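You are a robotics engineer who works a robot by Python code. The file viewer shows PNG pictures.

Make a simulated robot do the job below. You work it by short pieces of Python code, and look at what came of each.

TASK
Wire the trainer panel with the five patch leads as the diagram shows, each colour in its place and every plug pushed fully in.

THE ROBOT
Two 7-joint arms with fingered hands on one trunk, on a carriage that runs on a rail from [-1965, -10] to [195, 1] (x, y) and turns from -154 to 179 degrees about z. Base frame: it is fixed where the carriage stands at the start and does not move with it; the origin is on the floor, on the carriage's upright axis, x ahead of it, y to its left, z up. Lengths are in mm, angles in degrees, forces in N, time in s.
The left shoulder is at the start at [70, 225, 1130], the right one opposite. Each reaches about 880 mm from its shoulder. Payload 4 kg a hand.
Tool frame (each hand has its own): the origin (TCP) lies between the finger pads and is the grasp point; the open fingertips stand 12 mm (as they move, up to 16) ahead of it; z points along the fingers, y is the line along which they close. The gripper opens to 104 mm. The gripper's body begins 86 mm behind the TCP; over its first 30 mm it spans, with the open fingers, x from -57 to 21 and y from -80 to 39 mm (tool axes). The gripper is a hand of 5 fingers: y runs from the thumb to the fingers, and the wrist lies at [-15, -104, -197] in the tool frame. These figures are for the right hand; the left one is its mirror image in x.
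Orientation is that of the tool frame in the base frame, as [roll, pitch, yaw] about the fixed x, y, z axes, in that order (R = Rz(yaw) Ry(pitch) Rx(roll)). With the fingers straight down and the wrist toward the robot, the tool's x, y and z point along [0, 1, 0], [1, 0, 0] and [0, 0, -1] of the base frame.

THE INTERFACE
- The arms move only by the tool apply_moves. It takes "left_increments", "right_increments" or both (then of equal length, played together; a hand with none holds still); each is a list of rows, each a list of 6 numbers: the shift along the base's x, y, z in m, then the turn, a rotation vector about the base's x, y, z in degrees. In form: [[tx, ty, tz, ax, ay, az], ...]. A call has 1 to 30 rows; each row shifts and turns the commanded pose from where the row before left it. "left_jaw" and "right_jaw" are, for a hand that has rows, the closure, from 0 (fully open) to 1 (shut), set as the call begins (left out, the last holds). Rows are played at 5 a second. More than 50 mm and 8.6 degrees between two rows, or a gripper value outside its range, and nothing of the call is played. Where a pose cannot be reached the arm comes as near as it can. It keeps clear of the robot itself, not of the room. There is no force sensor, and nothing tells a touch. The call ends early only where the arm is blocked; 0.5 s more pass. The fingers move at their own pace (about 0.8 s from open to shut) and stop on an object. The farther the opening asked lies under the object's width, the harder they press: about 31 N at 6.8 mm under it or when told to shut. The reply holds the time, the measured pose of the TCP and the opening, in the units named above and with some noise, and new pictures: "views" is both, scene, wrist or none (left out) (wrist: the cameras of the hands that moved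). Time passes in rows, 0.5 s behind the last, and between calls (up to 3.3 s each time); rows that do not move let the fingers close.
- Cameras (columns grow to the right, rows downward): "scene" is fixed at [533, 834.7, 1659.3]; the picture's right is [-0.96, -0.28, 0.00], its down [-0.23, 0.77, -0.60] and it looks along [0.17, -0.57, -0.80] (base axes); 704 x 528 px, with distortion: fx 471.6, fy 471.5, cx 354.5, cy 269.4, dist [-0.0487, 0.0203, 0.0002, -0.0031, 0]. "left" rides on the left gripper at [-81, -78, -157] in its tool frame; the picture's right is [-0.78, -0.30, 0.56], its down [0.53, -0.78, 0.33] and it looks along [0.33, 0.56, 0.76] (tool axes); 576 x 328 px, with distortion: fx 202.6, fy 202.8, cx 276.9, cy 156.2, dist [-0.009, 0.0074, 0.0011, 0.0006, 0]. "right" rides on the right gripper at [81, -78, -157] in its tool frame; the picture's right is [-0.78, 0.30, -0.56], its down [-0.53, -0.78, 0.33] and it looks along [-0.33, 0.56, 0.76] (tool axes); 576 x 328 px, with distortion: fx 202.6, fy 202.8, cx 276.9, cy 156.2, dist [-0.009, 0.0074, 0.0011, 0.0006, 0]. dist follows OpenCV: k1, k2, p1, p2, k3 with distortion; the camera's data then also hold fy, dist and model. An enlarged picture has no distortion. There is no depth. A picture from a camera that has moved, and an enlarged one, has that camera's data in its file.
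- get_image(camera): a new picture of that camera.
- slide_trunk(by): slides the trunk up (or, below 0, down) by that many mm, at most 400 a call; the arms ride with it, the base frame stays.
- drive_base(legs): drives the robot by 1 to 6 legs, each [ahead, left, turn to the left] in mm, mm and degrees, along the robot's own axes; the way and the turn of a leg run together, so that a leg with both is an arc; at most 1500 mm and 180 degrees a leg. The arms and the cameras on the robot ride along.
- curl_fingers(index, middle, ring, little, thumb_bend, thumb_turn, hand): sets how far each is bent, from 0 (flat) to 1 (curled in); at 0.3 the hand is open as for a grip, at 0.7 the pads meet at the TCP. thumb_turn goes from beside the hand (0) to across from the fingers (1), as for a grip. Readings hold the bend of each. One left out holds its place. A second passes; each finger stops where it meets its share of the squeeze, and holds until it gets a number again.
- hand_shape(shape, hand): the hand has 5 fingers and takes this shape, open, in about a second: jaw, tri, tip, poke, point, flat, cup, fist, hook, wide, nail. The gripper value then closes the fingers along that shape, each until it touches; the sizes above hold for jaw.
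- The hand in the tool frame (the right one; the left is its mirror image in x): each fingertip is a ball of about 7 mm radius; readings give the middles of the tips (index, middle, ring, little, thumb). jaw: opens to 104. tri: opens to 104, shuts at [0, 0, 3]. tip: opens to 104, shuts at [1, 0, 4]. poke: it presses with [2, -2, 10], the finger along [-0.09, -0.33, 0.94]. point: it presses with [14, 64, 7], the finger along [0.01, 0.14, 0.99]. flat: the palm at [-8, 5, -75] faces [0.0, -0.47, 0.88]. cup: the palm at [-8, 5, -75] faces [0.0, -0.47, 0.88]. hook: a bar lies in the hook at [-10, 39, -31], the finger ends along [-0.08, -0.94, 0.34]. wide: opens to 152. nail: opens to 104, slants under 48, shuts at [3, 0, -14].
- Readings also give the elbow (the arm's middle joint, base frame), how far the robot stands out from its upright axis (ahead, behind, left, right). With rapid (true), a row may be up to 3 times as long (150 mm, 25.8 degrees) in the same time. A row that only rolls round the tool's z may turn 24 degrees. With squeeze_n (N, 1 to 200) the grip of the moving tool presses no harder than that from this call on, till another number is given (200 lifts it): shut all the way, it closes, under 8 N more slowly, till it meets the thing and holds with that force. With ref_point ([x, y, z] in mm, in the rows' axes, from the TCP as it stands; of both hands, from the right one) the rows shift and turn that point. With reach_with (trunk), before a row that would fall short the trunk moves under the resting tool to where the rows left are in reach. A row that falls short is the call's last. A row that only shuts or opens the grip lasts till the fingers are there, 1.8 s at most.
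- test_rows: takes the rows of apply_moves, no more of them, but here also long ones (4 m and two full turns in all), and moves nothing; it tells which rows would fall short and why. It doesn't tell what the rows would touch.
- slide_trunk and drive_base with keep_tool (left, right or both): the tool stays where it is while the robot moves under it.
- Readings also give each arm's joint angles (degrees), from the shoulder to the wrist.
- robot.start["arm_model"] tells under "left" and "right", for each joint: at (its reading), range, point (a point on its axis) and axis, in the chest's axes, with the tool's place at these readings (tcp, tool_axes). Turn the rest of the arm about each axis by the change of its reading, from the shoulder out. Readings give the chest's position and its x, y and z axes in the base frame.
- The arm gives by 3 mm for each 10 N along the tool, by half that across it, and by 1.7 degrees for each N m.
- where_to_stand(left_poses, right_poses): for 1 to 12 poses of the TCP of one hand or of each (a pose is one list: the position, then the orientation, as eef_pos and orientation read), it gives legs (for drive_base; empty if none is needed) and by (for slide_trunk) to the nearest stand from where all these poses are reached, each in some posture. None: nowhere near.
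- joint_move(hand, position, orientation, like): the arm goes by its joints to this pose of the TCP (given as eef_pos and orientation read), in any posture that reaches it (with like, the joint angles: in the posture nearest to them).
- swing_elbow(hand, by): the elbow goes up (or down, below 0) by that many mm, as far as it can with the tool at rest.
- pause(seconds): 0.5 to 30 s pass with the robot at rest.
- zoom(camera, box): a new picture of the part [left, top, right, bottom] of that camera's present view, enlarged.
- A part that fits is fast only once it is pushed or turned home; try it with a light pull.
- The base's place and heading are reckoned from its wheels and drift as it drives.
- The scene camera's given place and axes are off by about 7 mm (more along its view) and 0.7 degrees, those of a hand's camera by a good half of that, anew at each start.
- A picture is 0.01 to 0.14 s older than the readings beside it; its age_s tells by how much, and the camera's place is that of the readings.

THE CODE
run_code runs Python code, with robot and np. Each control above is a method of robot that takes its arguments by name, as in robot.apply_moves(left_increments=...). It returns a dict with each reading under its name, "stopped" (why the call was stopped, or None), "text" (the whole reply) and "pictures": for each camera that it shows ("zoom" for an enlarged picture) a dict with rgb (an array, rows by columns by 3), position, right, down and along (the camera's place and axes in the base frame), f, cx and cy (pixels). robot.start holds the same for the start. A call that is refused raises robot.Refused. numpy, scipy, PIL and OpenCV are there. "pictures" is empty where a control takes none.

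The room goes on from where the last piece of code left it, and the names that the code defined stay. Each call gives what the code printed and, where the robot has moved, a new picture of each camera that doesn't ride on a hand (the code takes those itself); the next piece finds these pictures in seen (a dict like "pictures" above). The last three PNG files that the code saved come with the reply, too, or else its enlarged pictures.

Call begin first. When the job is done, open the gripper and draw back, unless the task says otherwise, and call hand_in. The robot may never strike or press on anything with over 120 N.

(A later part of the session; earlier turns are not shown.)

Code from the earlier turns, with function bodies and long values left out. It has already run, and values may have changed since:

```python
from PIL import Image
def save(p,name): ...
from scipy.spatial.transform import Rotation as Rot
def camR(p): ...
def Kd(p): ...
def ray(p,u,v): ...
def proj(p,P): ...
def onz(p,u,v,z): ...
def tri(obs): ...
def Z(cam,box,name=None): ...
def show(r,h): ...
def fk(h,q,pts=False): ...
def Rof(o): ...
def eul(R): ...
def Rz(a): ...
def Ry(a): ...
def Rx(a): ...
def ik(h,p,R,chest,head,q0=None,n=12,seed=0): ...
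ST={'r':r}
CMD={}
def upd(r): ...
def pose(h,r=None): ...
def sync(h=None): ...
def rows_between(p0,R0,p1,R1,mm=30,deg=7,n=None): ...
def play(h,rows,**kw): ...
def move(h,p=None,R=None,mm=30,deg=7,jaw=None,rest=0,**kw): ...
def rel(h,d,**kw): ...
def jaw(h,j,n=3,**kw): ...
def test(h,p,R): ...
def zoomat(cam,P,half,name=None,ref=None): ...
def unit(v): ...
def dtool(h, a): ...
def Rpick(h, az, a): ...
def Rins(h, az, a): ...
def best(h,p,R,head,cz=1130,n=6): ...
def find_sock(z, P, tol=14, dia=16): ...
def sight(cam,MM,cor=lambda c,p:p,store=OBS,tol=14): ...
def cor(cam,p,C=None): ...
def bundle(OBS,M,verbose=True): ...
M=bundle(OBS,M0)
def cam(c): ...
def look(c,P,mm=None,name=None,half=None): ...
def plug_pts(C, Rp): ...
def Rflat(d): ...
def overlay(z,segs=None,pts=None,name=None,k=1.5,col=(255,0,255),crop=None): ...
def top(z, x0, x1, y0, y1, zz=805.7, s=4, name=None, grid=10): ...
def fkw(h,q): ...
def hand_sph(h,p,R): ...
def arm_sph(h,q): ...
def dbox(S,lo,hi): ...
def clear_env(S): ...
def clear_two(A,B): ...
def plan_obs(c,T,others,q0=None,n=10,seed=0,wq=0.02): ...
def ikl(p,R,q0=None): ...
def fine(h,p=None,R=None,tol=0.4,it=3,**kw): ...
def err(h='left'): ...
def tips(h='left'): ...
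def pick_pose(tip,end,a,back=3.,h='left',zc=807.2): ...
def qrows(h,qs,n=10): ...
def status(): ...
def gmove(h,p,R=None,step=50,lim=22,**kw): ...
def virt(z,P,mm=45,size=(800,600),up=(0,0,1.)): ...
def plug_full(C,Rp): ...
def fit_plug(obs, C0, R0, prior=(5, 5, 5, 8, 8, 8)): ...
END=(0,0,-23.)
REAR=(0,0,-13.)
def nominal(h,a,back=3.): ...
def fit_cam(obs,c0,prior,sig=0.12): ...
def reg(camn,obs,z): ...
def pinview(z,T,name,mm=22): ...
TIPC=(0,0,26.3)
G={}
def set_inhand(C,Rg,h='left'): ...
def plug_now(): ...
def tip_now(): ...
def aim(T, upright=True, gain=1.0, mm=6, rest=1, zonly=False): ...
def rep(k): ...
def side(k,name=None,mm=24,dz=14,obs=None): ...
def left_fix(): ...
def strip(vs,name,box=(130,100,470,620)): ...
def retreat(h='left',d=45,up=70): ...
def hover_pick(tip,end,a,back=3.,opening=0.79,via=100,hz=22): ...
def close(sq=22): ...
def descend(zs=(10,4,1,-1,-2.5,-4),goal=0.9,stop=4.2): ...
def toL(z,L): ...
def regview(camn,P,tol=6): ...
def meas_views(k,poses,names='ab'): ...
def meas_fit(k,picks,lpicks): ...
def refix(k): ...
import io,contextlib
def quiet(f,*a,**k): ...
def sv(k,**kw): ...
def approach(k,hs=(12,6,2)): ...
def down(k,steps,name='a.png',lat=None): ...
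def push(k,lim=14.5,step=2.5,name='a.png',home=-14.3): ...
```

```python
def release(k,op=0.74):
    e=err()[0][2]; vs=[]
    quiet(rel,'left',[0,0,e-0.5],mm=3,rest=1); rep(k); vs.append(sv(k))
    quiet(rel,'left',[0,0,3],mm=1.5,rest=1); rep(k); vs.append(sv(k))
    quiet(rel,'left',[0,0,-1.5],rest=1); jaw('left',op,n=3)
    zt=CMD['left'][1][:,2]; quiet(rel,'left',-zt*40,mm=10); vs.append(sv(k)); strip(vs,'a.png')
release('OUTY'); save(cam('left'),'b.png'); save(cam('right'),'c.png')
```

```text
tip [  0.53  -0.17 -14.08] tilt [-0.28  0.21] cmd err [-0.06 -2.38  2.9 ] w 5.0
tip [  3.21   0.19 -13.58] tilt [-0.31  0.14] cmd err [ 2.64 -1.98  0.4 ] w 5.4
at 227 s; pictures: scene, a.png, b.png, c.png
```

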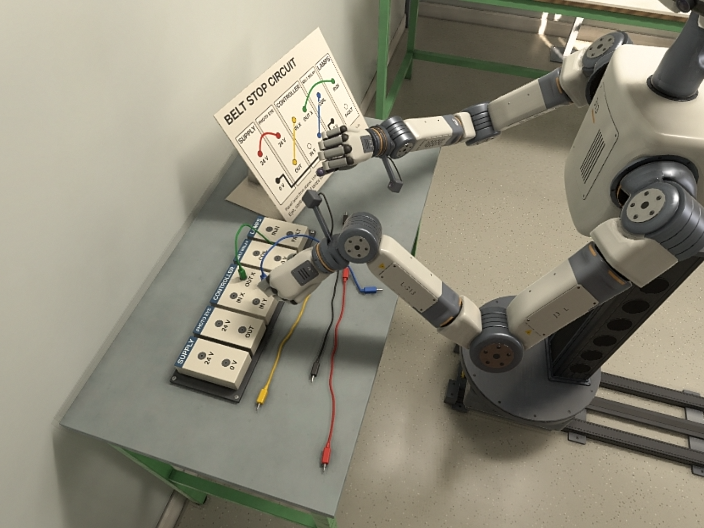

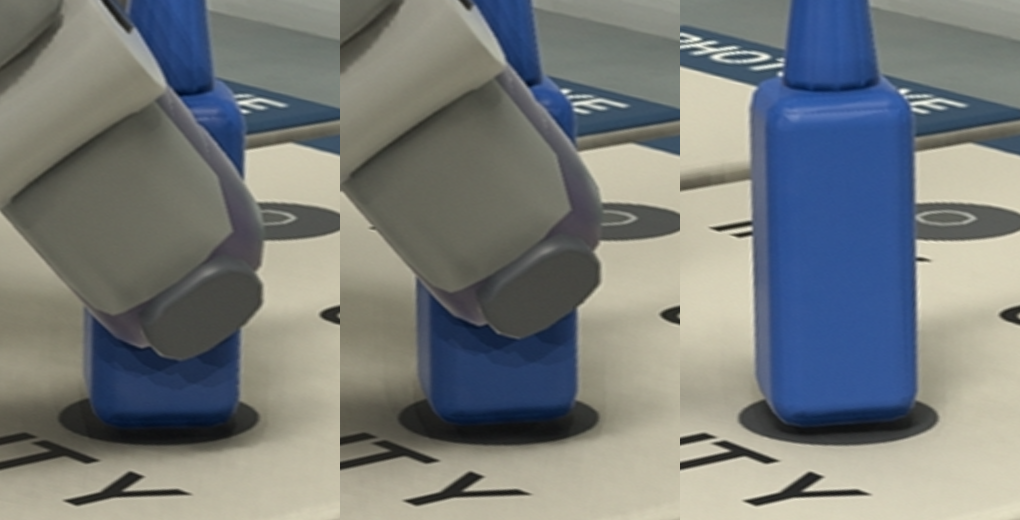

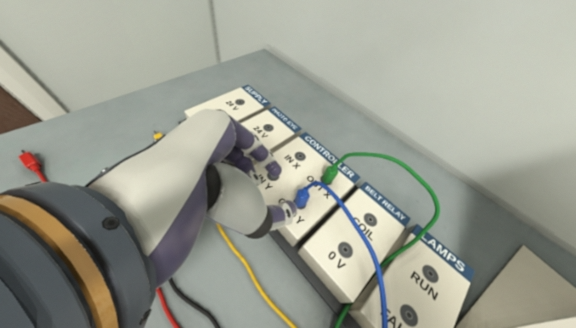

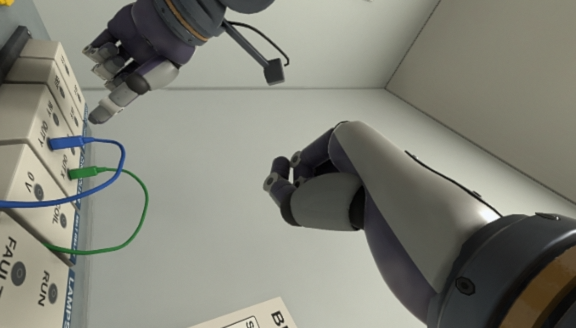

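```python
quiet(rel,'left',[-40,40,70],mm=20); quiet(gmove,'left',[740,620,1020],mm=25)
zb=look('scene',[740,220,806],half=80,name='a.png'); top(zb,600,860,60,340,name='b.png',s=3.5)
```

```text
at 233 s; pictures: scene, a.png, b.png
```

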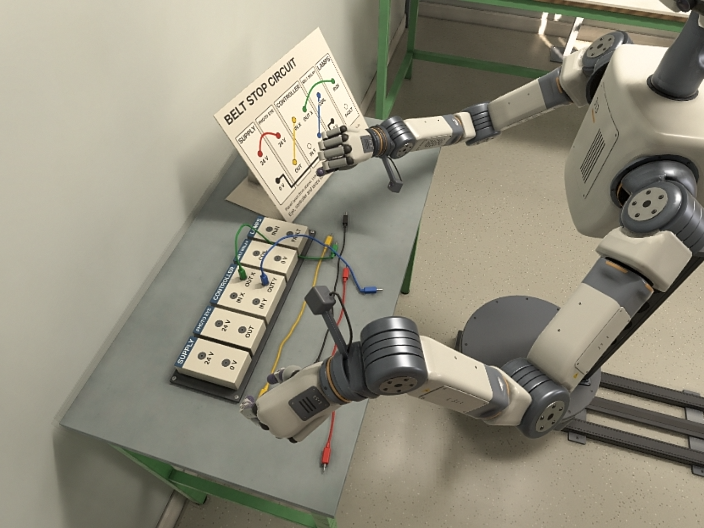

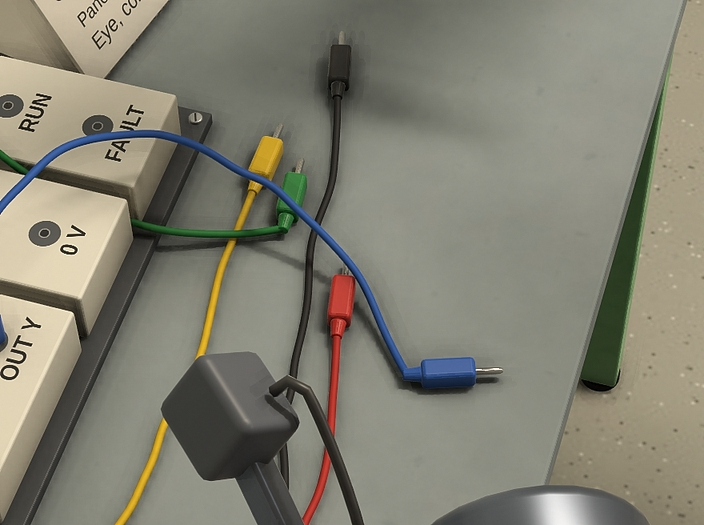

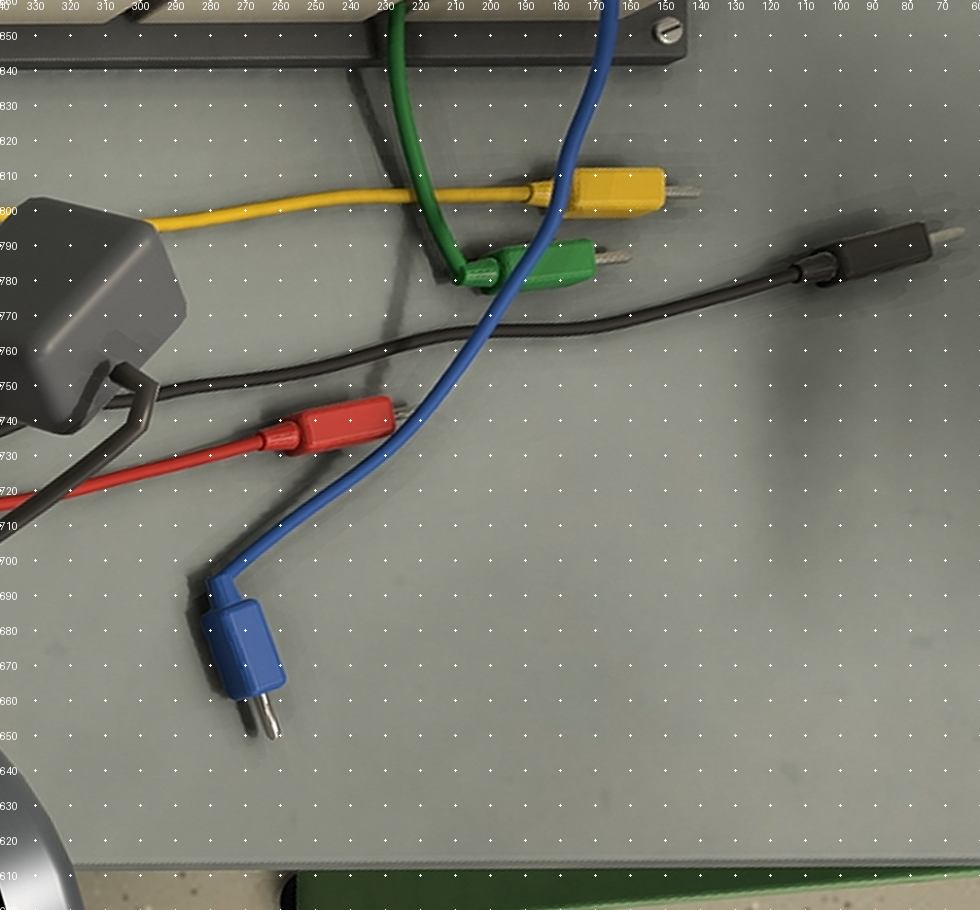

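```python
aA=-58
pp,Rp=pick_pose(np.array([649.1,261.4]),np.array([695.6,277.6]),aA); print(pp,eul(Rp))
Bq=arm_sph('right',np.array(ST['r']['right_joint angles']))
q=np.array(ST['r']['left_joint angles']); print(q)
def chain(ps,q,n=5):
    p0,R0=CMD['left']
    for p,R in ps:
        rv=Rot.from_matrix(R@R0.T).as_rotvec()
        for t in np.linspace(0,1,n+1)[1:]:
            qq=ikl(p0+(np.array(p)-p0)*t,Rot.from_rotvec(rv*t).as_matrix()@R0,q)
            if qq is None: print('no ik',t); return
            q=qq
        S=arm_sph('left',q); print(np.round(p),q,'env',clear_env(S[4:]).min().round(),'LR',clear_two(S,Bq).min().round(),'cam',S[5,:3].round())
        p0,R0=np.array(p),R
chain([(pp+[0,0,120],Rp),(pp,Rp),(pp+[0,0,120],Rp),([760,290,980],Rins('left',5,aA)),(M['COIL']+[0,0,20],Rins('left',5,aA))],q)
print(test('left',pp+[0,0,120],Rp))
```

```text
[679.84 271.79 809.99] [180.0, 31.999999999999993, 19.207677415218477]
[ 36.9  41.6  14.7  91.2  30.8 -84.   56.7]
[680. 272. 930.] [ 75.  43. -70.  71. 124. -92. -39.] env 209.0 LR 74.0 cam [ 670.  349. 1111.]
[680. 272. 810.] [ 62.  39. -67.  64. 116. -88. -50.] env 96.0 LR 142.0 cam [668. 351. 987.]
[680. 272. 930.] [ 75.  43. -70.  71. 124. -92. -39.] env 209.0 LR 74.0 cam [ 670.  349. 1111.]
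[760 290 980] [ 47.  61. -42. 114.  78. -40. -72.] env 172.0 LR 64.0 cam [576. 353. 999.]
[934. 272. 862.] [  50.   28.  -40.   66.   82.  -41. -109.] env 42.0 LR 105.0 cam [749. 340. 870.]
every row is in reach
left fingertips at the last pose, as now bent (base frame): [[686.0, 249.0, 929.0], [711.0, 284.0, 967.0], [726.0, 293.0, 965.0], [738.0, 298.0, 965.0], [672.0, 290.0, 930.0]]
at 233 s; pictures: scene
```

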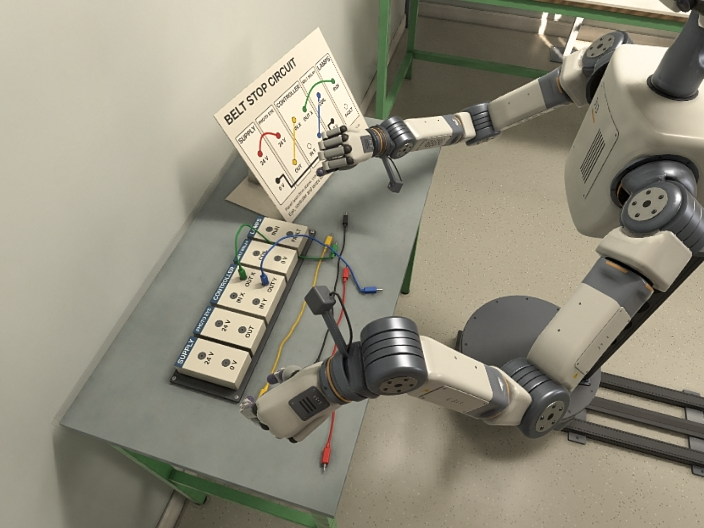

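```python
quiet(gmove,'left',[700,420,1000],Rins('left',-70,0.01),mm=25,step=70)
hover_pick((649.1,261.4),(695.6,277.6),aA,via=120,hz=30)
save(virt(look('right',G['pp']+[0,0,15],mm=70),G['pp']+[0,0,15],70),'c.png')
```

```text
off target left [ 0.94 -3.55  2.2 ] 0.7 | clock: 238.2
  off target left [ 1.28 -2.8   2.61] 0.3 | clock: 239.5
  off target left [ 2.52 -2.54  1.81] 0.4 | clock: 240.7
  off target left [ 1.16 -2.79  3.71] 0.6 | clock: 242.0
  off target left [ 1.66 -3.49  2.61] 0.6 | clock: 243.6
  off target left [ 2.41 -2.89  2.91] 0.7 | clock: 244.2
meas-target [ 0.76  0.61 32.91] [-0.47  0.05  0.46] [52.5, 34.1, -41.1, 67.1, 100.4, -100.7, -42.2] 23.1 {'L': np.float64(124.0), 'R': np.float64(54.0), 'LR': np.float64(133.0)}
at 244 s; pictures: scene, a.png, b.png, c.png
```

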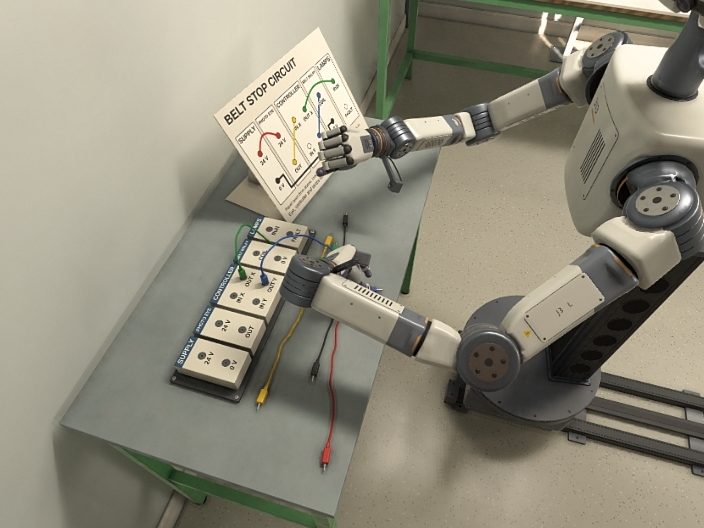

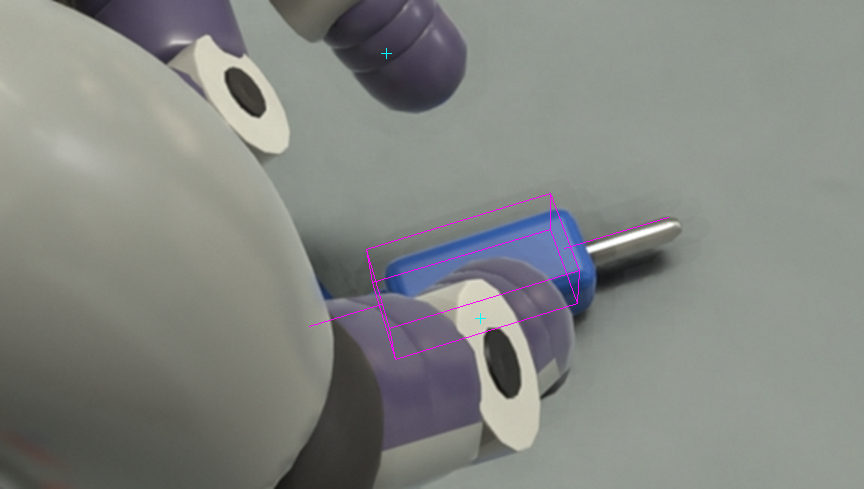

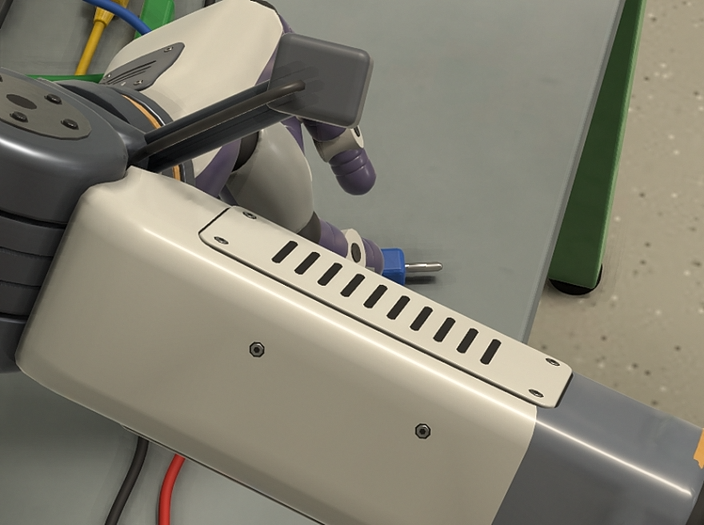

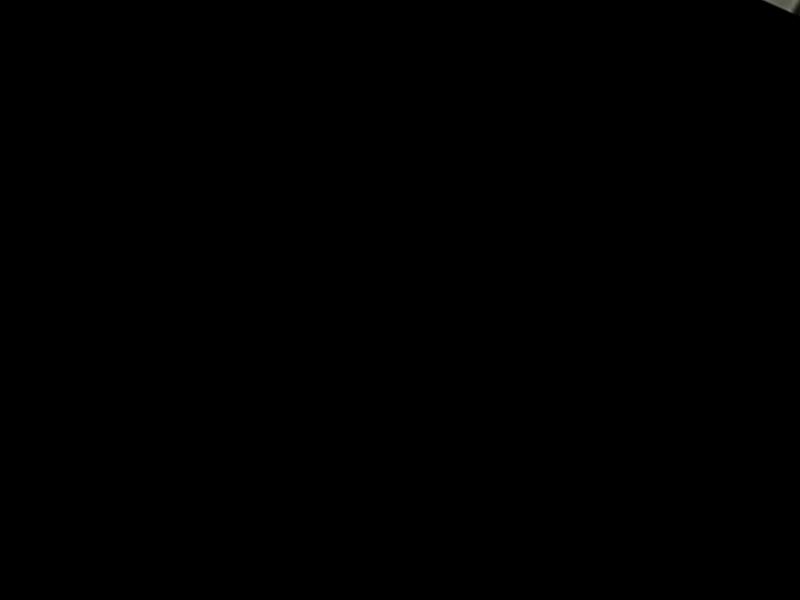

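```python
z=look('left',G['pp']+[0,0,10],mm=55)
t=onz(z,682/1.5,227/1.5,805.8); C_,R_=G['lie']; d=t-(C_+R_[:,2]*27.5); print(t,d)
G['pp']=G['pp']+d*[1,1,0]; G['lie']=(C_+d*[1,1,0],R_)
quiet(move,'left',G['pp']+G['off']+[0,0,12],mm=5,rest=1); print(pose('left')[0]-G['pp'])
z=look('left',G['pp'],mm=55); overlay(z,plug_pts(*G['lie']),tips(),'a.png')
```

```text
[646.41 262.56 805.8 ] [-2.33  1.28  0.  ]
[ 0.09 -0.58 14.41]
at 245 s; pictures: scene, a.png
```

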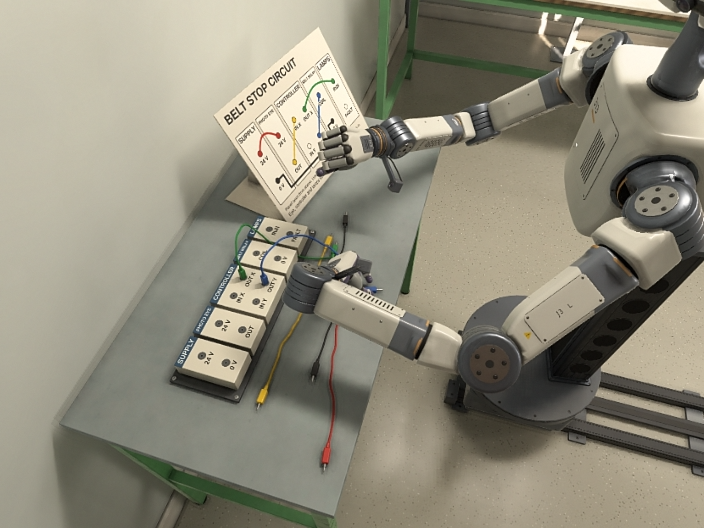

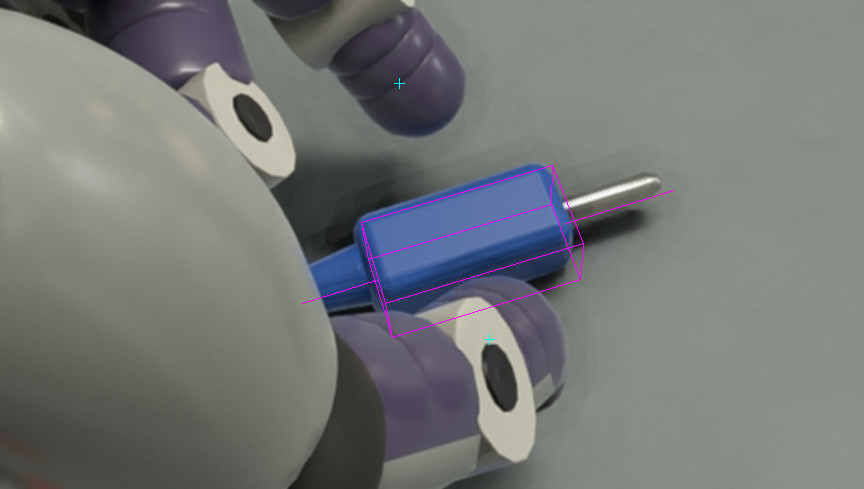

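```python
G['pp']=G['pp']+[1,-0.6,0]
descend(zs=(5,1,-1.5,-3.5,-5)); look('left',G['pp'],name='a.png'); close(); look('left',G['pp'],name='b.png'); look('scene',G['pp'],name='c.png')
```

```text
off target left [ 0.34 -2.37  2.31] 0.6 | clock: 246.2
5 meas-target [-1.31  1.12  7.31] err [ 0.34 -2.37  2.31] tips z [813.83 814.61]
  off target left [ 0.64 -2.77  2.81] 0.6 | clock: 246.8
1 meas-target [-1.01  0.72  3.81] err [ 0.64 -2.77  2.81] tips z [810.33 811.11]
  off target left [ 0.24 -2.37  3.31] 0.7 | clock: 247.3
-1.5 meas-target [-1.41  1.12  1.81] err [ 0.24 -2.37  3.31] tips z [808.33 809.11]
  off target left [ 0.54 -2.57  4.91] 0.5 | clock: 248.0
-3.5 meas-target [-1.11  0.92  1.41] err [ 0.54 -2.57  4.91] tips z [807.9  809.65]
  off target left [ 0.84 -3.87  3.4 ] 0.4 | clock: 248.8
eased [-0.81 -0.38  2.81] [809.25 810.82]
width 7.2 6.1 [ -0.9  10.3   4.3  -0.8 -11.5   3.3]
at 253 s; pictures: scene, a.png, b.png, c.png
```

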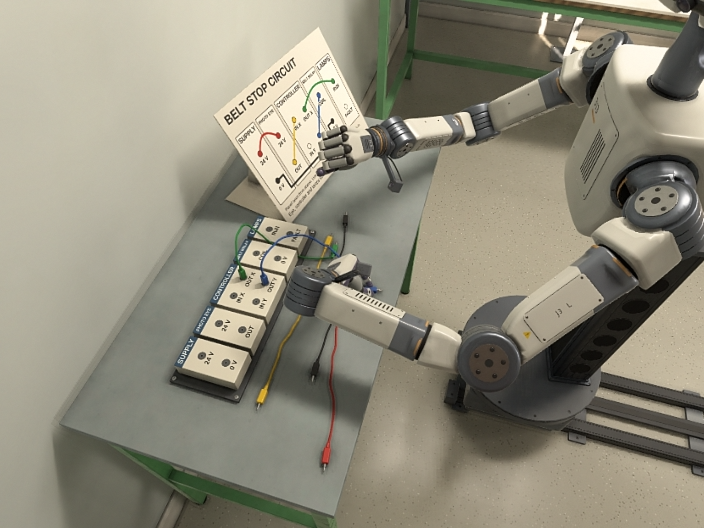

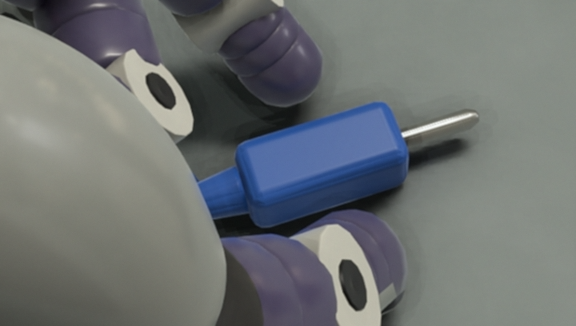

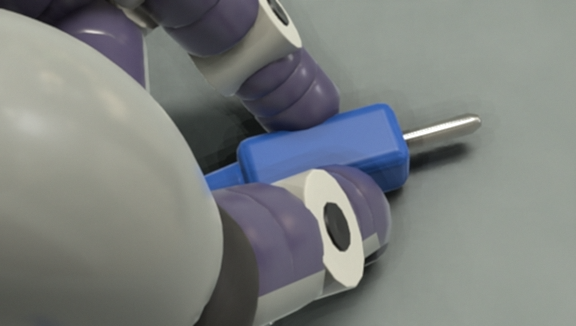

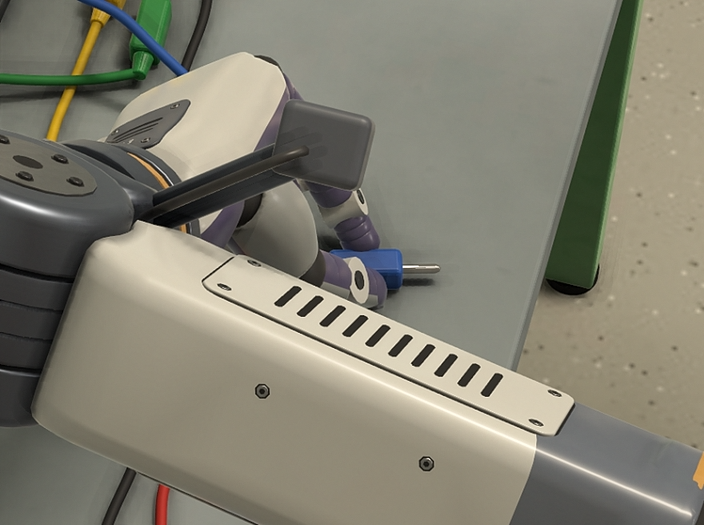

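```python
quiet(rel,'left',[0,0,20],mm=5); quiet(rel,'left',[10,10,80],mm=12)
z=look('left',pose('left')[0],name='a.png')
RiA=Rins('left',5,aA)
quiet(gmove,'left',[790,310,990],RiA,mm=12,deg=5,step=70); show(ST['r'],'left'); print(status())
z=look('left',pose('left')[0],name='b.png'); save(cam('right'),'c.png')
```

```text
None t 261.2 left pos [790.9, 305.7, 992.8] ori [179.4, -57.9, 5.2] w 7.4 tip bend [0.67, 1.0, 1.0, 1.0, 0.68, 1.0]
   tips [[-2.0, 9.7, 3.8], [7.6, -1.4, -58.7], [25.3, -3.7, -65.7], [36.8, -5.5, -71.0], [-2.0, -11.6, 3.3]] q [41.2, 48.5, -25.8, 105.6, 77.8, -54.1, -82.3]
{'L': np.float64(180.0), 'R': np.float64(54.0), 'LR': np.float64(67.0)}
at 261 s; pictures: scene, a.png, b.png, c.png
```

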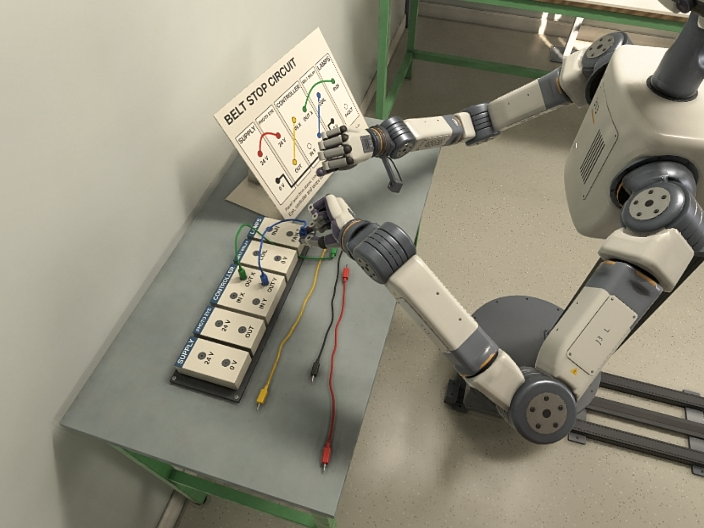

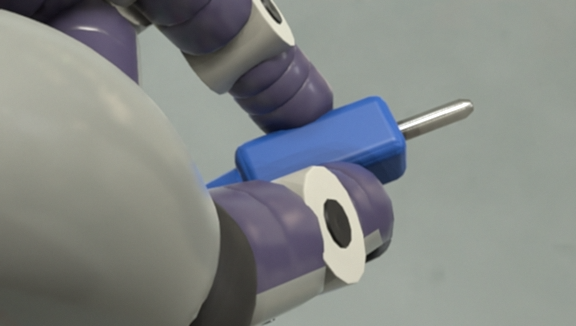

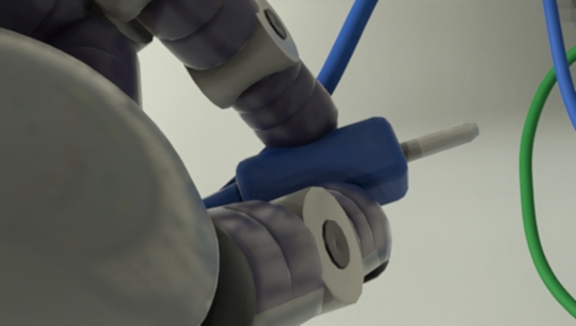

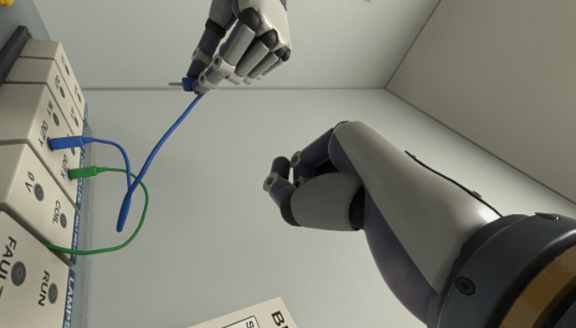

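```python
set_inhand(*nominal('left',aA))
quiet(gmove,'left',[860,295,975],mm=12); quiet(gmove,'left',[925,275,935],mm=10); print(status()); rep('COIL')
look('scene',[910,260,880],half=70,name='a.png'); save(virt(look('right',[910,260,890],mm=200),[910,260,890],130),'b.png'); save(cam('left'),'c.png')
```

```text
{'L': np.float64(117.0), 'R': np.float64(54.0), 'LR': np.float64(55.0)}
tip [-2.38 -0.14 59.94] tilt [-0.04 -0.64] cmd err [ 1.3 -3.3  0.6] w 7.1
at 267 s; pictures: scene, a.png, b.png, c.png
```

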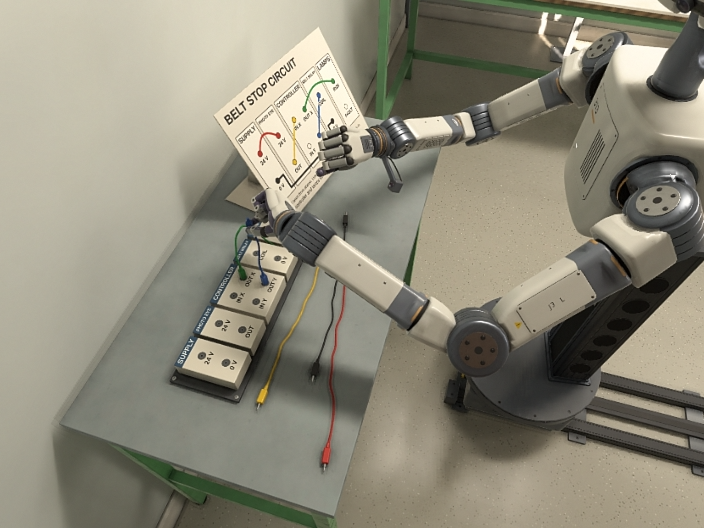

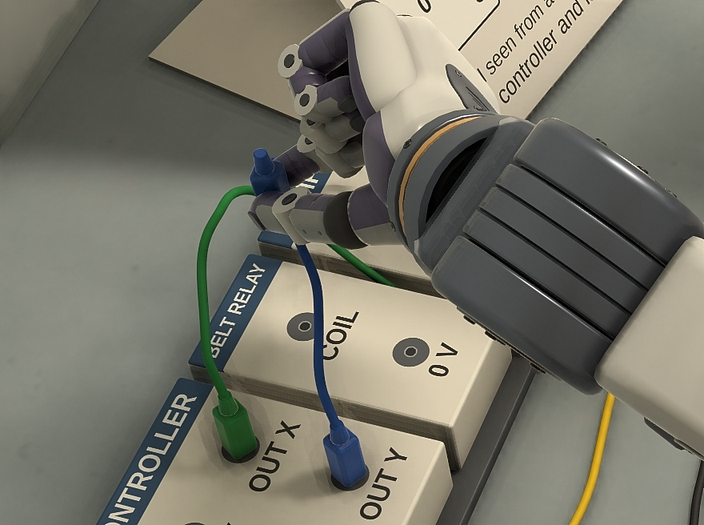

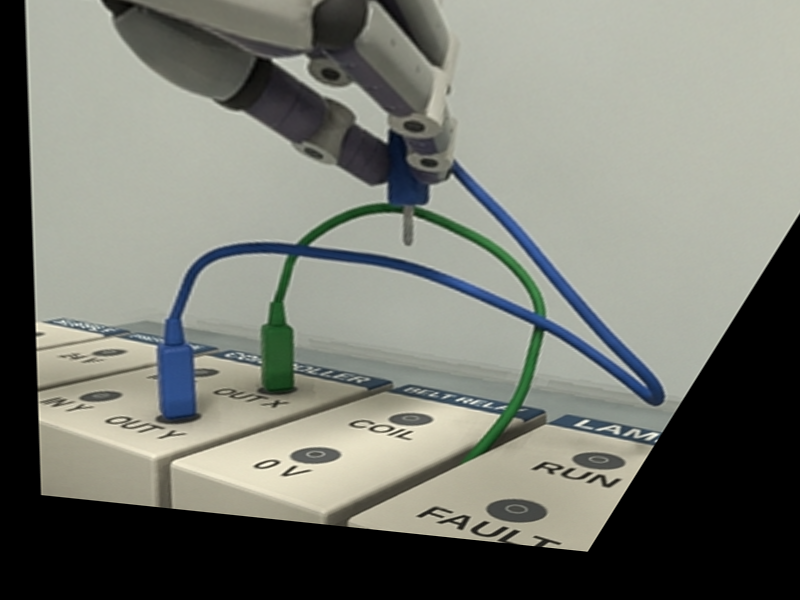

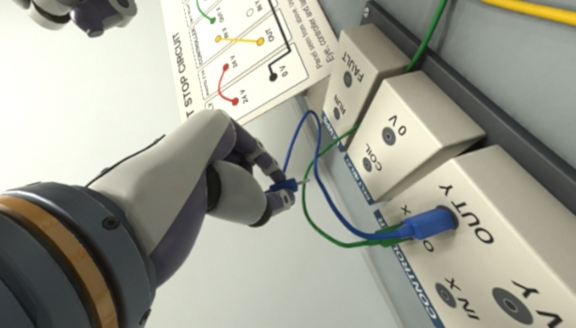

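```python
quiet(aim,M['COIL']+[0,0,22],upright=False,mm=5); rep('COIL'); print(status())
def meas_views(k,poses,names='ab'):
    G['mv']=[]
    for (p,R),n in zip(poses,names):
        if p is not None: quiet(gmove,'right',p,R,mm=25); upd(robot.pause(seconds=0.5))
        C,Rg=plug_now(); T=C+Rg[:,2]*5
        zr,o=regview('right',T,7); G['oR']=o
        ol=[]; sight('left',M,cor,ol,tol=7); L=reg('left',ol,zoomat('left',C+Rg[:,2]*(8 if G['a']<0 else 0),48,ref=cam('left')))
        v=virt(zr,T,30,size=(600,700)); save(v,n+'.png'); G['mv'].append(toL(v,L))
    G['L']=L; u,vv=proj(L,C)
    if G['a']<0: Lv=virt(L,C+Rg[:,2]*8,28,size=(660,700))
    else:
        x0=int(np.clip(u-110,0,576-220)); y0=int(np.clip(vv-120,0,328-220))
        Lv=dict(L); Lv['f']=L['f']*3; Lv['cx']=(L['cx']-x0+0.5)*3-0.5; Lv['cy']=(L['cy']-y0+0.5)*3-0.5
        Lv['rgb']=np.array(Image.fromarray(L['rgb']).crop((x0,y0,x0+220,y0+220)).resize((660,660),Image.BICUBIC))
    G['Lv']=Lv; save(Lv,'c.png')
meas_views('COIL',[(None,None)])
look('scene',[925,275,870],name='b.png')
```

```text
tip [ 0.25 -0.09 23.03] tilt [-0.15 -0.55] cmd err [ 1.62 -3.44  1.64] w 7.1
{'L': np.float64(86.0), 'R': np.float64(54.0), 'LR': np.float64(76.0)}
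right 8 reg [-0.93  1.06  0.85 -0.05  0.03 -0.02] 0.05
left 4 reg [ 0.15 -0.44  0.47  0.01  0.06  0.12] 0.03
at 269 s; pictures: scene, a.png, c.png, b.png
```

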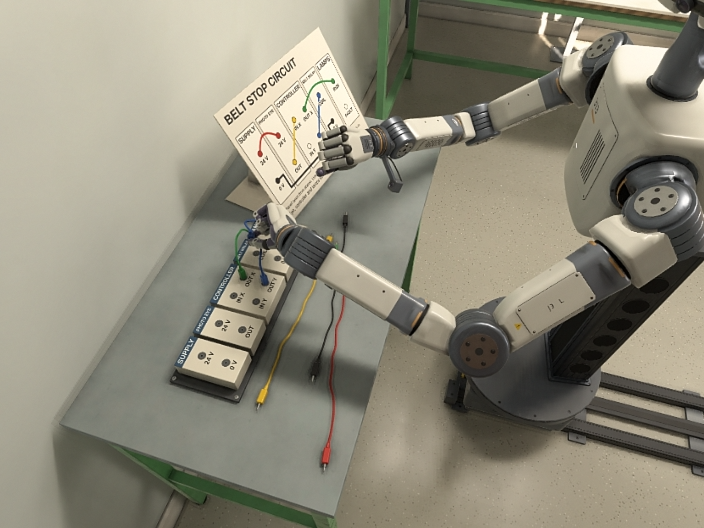

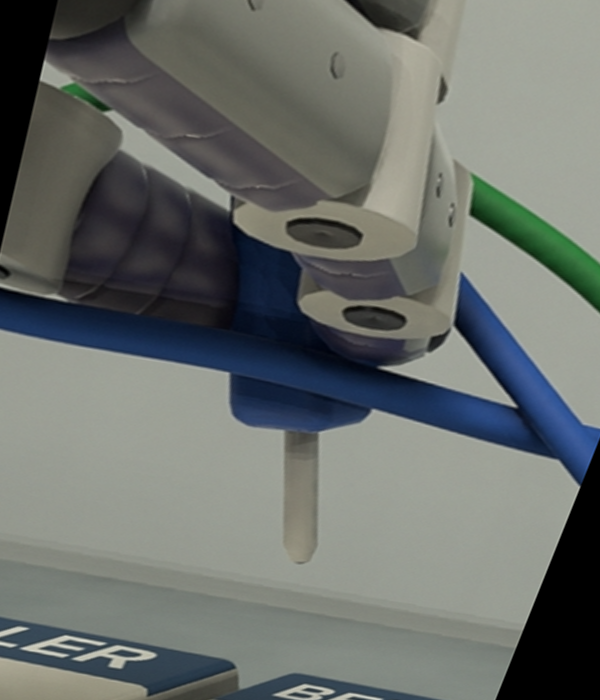

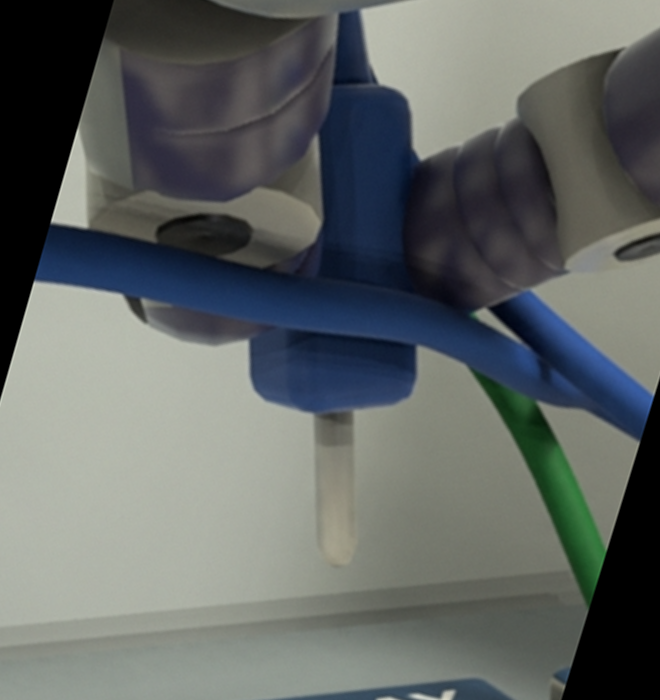

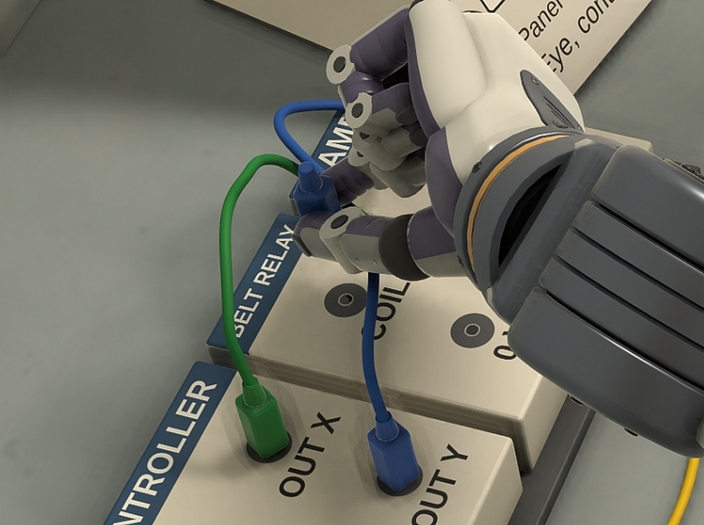

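```python
meas_fit('COIL',[[(301,546,TIPC),(302,436,(0,0,15.2))]],[(337,548,TIPC),(333.5,418,(0,0,15.2))])
def refix(k):
    ol=[]; sight('left',M,cor,ol,tol=6); C,Rg=plug_now(); L=reg('left',ol,zoomat('left',C+Rg[:,2]*(14 if G['a']<0 else 0),48,ref=cam('left')))
    RL=camR(L); set_inhand(L['position']+RL@G['Cc'],RL@G['Rc']); G['oL']=ol; G['L']=L; return L
def approach(k,hs=(12,6,2)):
    for i,h in enumerate(hs):
        quiet(aim,M[k]+[0,0,h],upright=(i==0)); L=quiet(refix,k); print(len(G['oL']),end=' '); rep(k)
    two(k)
def two(k,name='b.png'):
    a=overlay(sv(k),None,[tip_now(),M[k]],k=1)
    if G['a']<0: b=overlay(virt(G['L'],M[k]+[0,0,14],24,size=(600,700)),None,[tip_now(),M[k]],k=1)
    else: b=overlay(G['L'],plug_full(*plug_now()),[M[k]],k=2).crop((280,0,880,700))
    W=Image.new('RGB',(1200,700)); W.paste(a,(0,0)); W.paste(b,(600,0)); W.save(name)
approach('COIL')
```

```text
res [0.08 0.15 0.2  0.02]
tip [-0.25 -0.37 24.4 ] tilt [-2.1  -0.88] cmd err [ 1.62 -3.44  1.64] w 7.1
4 tip [ 0.56 -0.26 12.25] tilt [-0.07  0.19] cmd err [ 1.83 -2.93  1.03] w 7.1
3 tip [-0.71 -0.33  6.43] tilt [-0.12  0.15] cmd err [ 0.79 -3.58  1.18] w 7.1
2 tip [ 0.81 -0.66  2.3 ] tilt [-0.1   0.21] cmd err [ 1.08 -4.31  3.11] w 7.1
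at 271 s; pictures: scene, a.png, b.png
```

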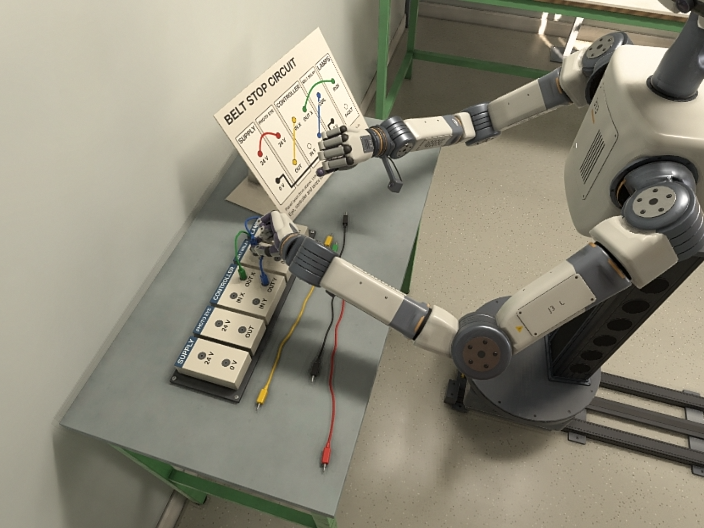

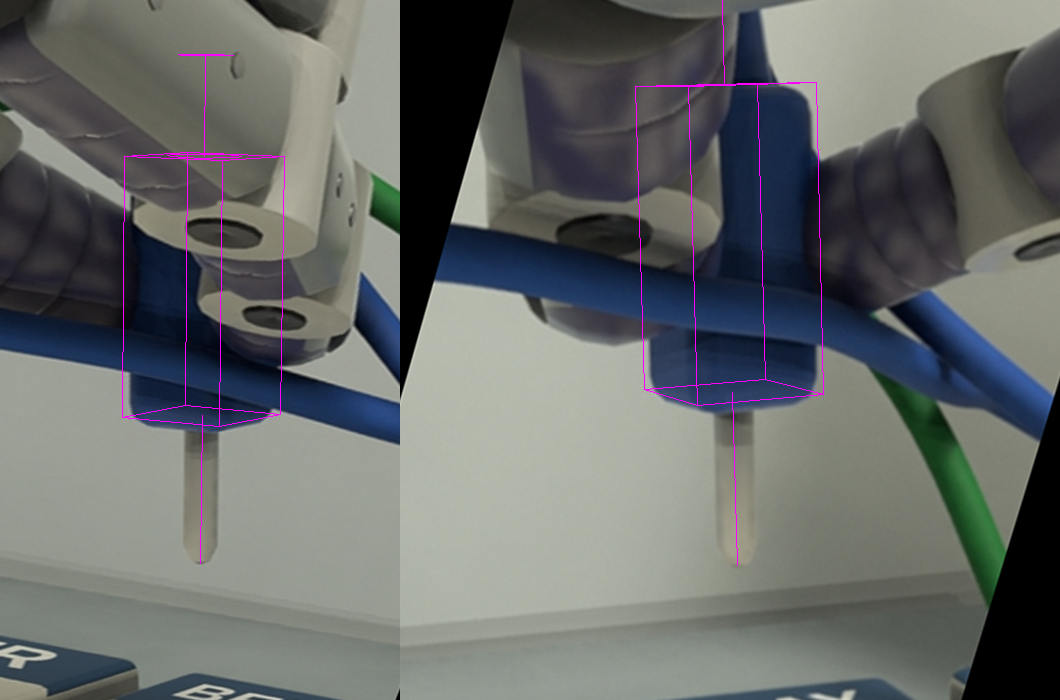

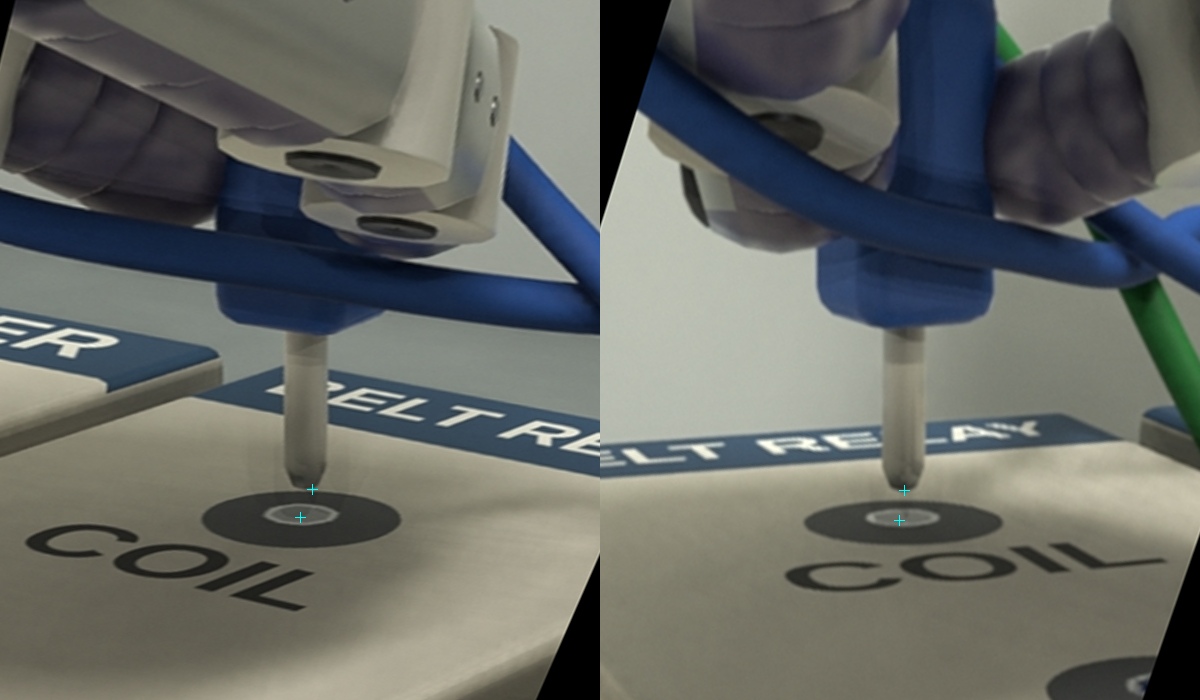

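```python
down('COIL',[2.5,2.5,3],lat=(-0.2,0.3)); look('scene',[900,300,870],name='b.png')
```

```text
tip [ 1.16  0.5  -1.31] tilt [-0.19  0.1 ] cmd err [ 1.68 -3.41  2.01] w 7.1
tip [ 0.96 -0.   -4.11] tilt [-0.19  0.1 ] cmd err [ 1.48 -3.91  1.71] w 7.1
tip [ 0.96 -0.   -5.11] tilt [-0.19  0.1 ] cmd err [ 1.48 -3.91  3.71] w 6.6
at 274 s; pictures: scene, a.png, b.png
```

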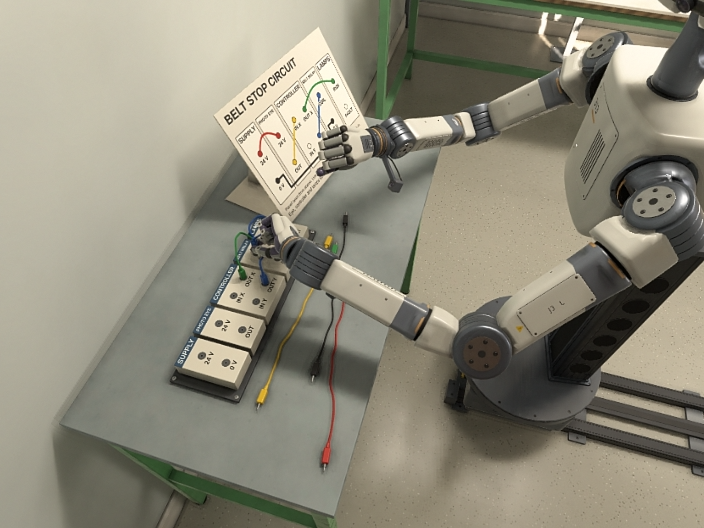

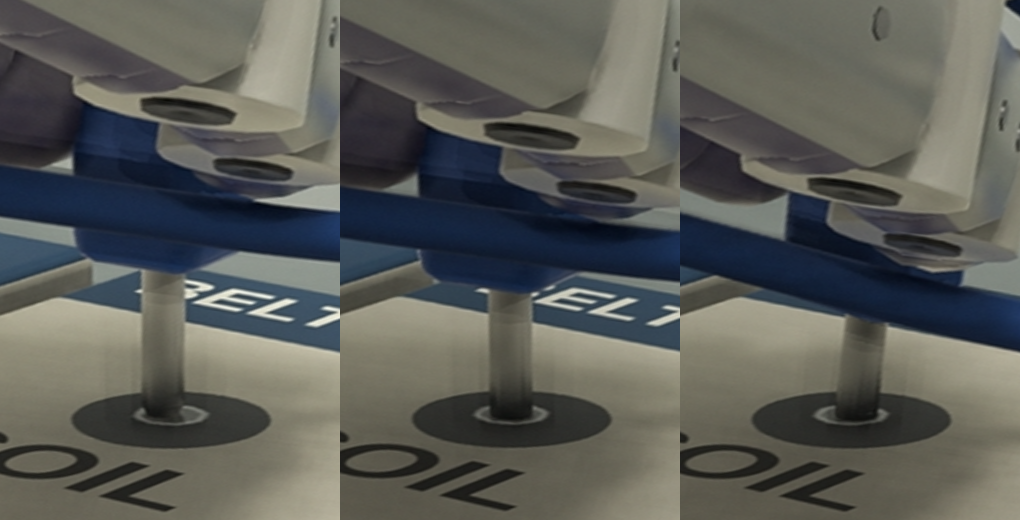

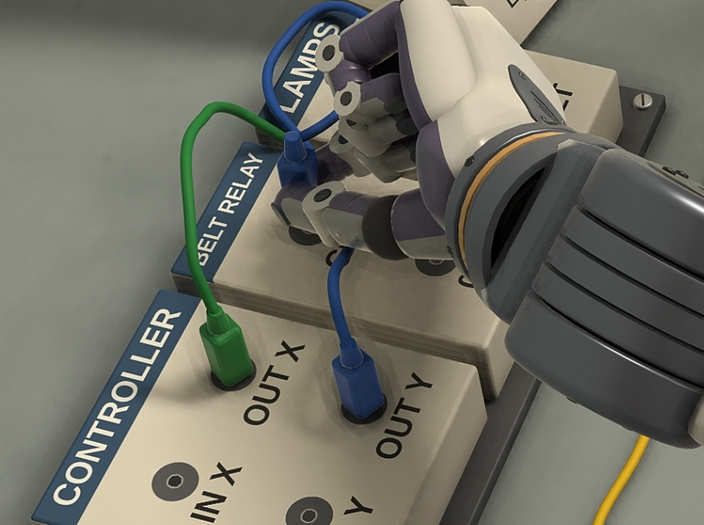

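```python
show(ST['r'],'left'); quiet(refix,'COIL'); rep('COIL'); two('COIL','a.png'); save(G['L'],'b.png')
```

```text
None t 273.4 left pos [927.9, 272.0, 869.5] ori [-179.3, -59.9, 4.1] w 6.6 tip bend [0.66, 1.0, 1.0, 1.0, 0.68, 1.0]
   tips [[-0.4, 10.8, 5.2], [7.6, -1.4, -58.7], [25.3, -3.7, -65.7], [36.8, -5.5, -71.0], [-0.1, -11.2, 2.9]] q [47.2, 26.3, -33.6, 69.4, 77.5, -43.6, -109.4]
tip [ 0.06  0.01 -5.73] tilt [-0.24  0.04] cmd err [ 1.48 -3.91  3.71] w 6.6
at 274 s; pictures: a.png, b.png
```

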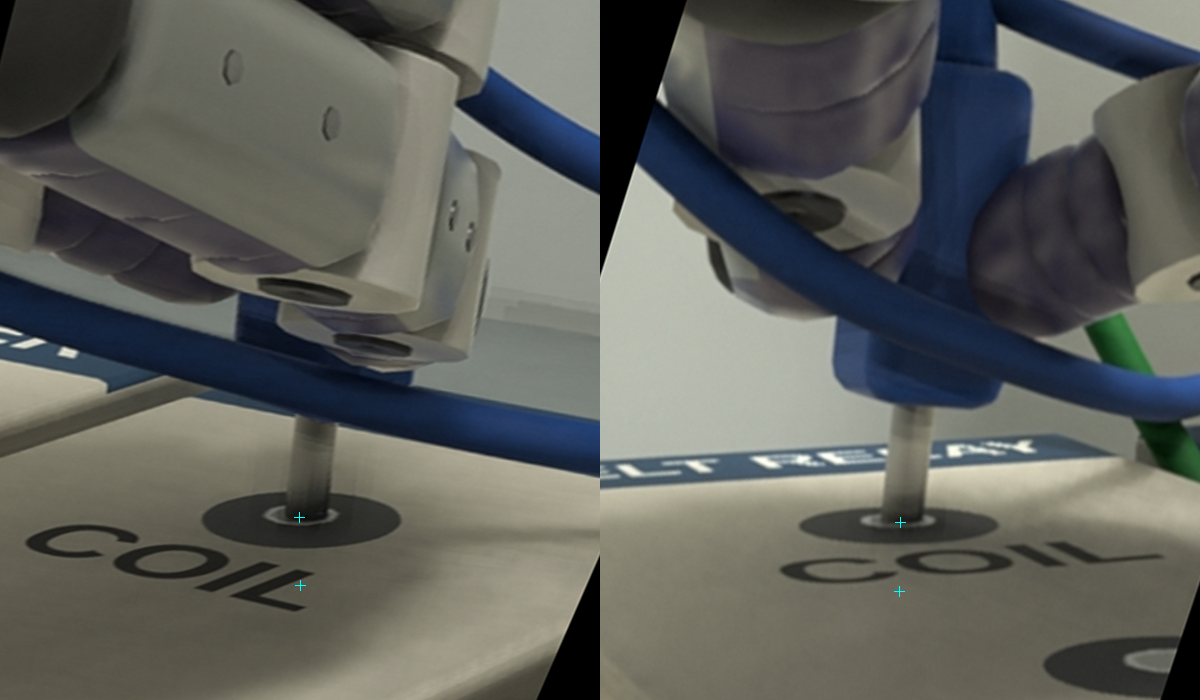

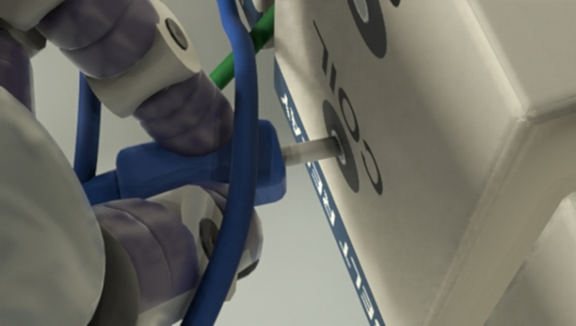

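```python
quiet(rel,'left',[0,0,1.5],rest=1)
r=jaw('left',0.84,n=3,squeeze_n=6); show(r,'left'); quiet(refix,'COIL'); rep('COIL'); two('COIL','a.png'); print(tips()-M['COIL'])
look('scene',[925,275,870],name='b.png')
```

```text
None t 276.3 left pos [929.0, 273.7, 870.5] ori [-179.3, -59.9, 4.1] w 18.2 tip bend [0.68, 0.97, 0.99, 1.0, 0.64, 1.0]
   tips [[-0.7, 11.4, 2.3], [9.2, -1.9, -53.7], [25.7, -7.5, -60.9], [35.9, -7.5, -66.7], [-0.5, -11.7, 2.0]] q [47.3, 26.4, -33.6, 69.5, 77.4, -43.7, -109.2]
tip [ 0.44  0.6  -4.26] tilt [-0.14  0.16] cmd err [ 2.58 -2.21  3.21] w 18.2
[[-2.34 -9.71 26.35]
 [-4.39 13.29 26.81]]
at 276 s; pictures: scene, a.png, b.png
```

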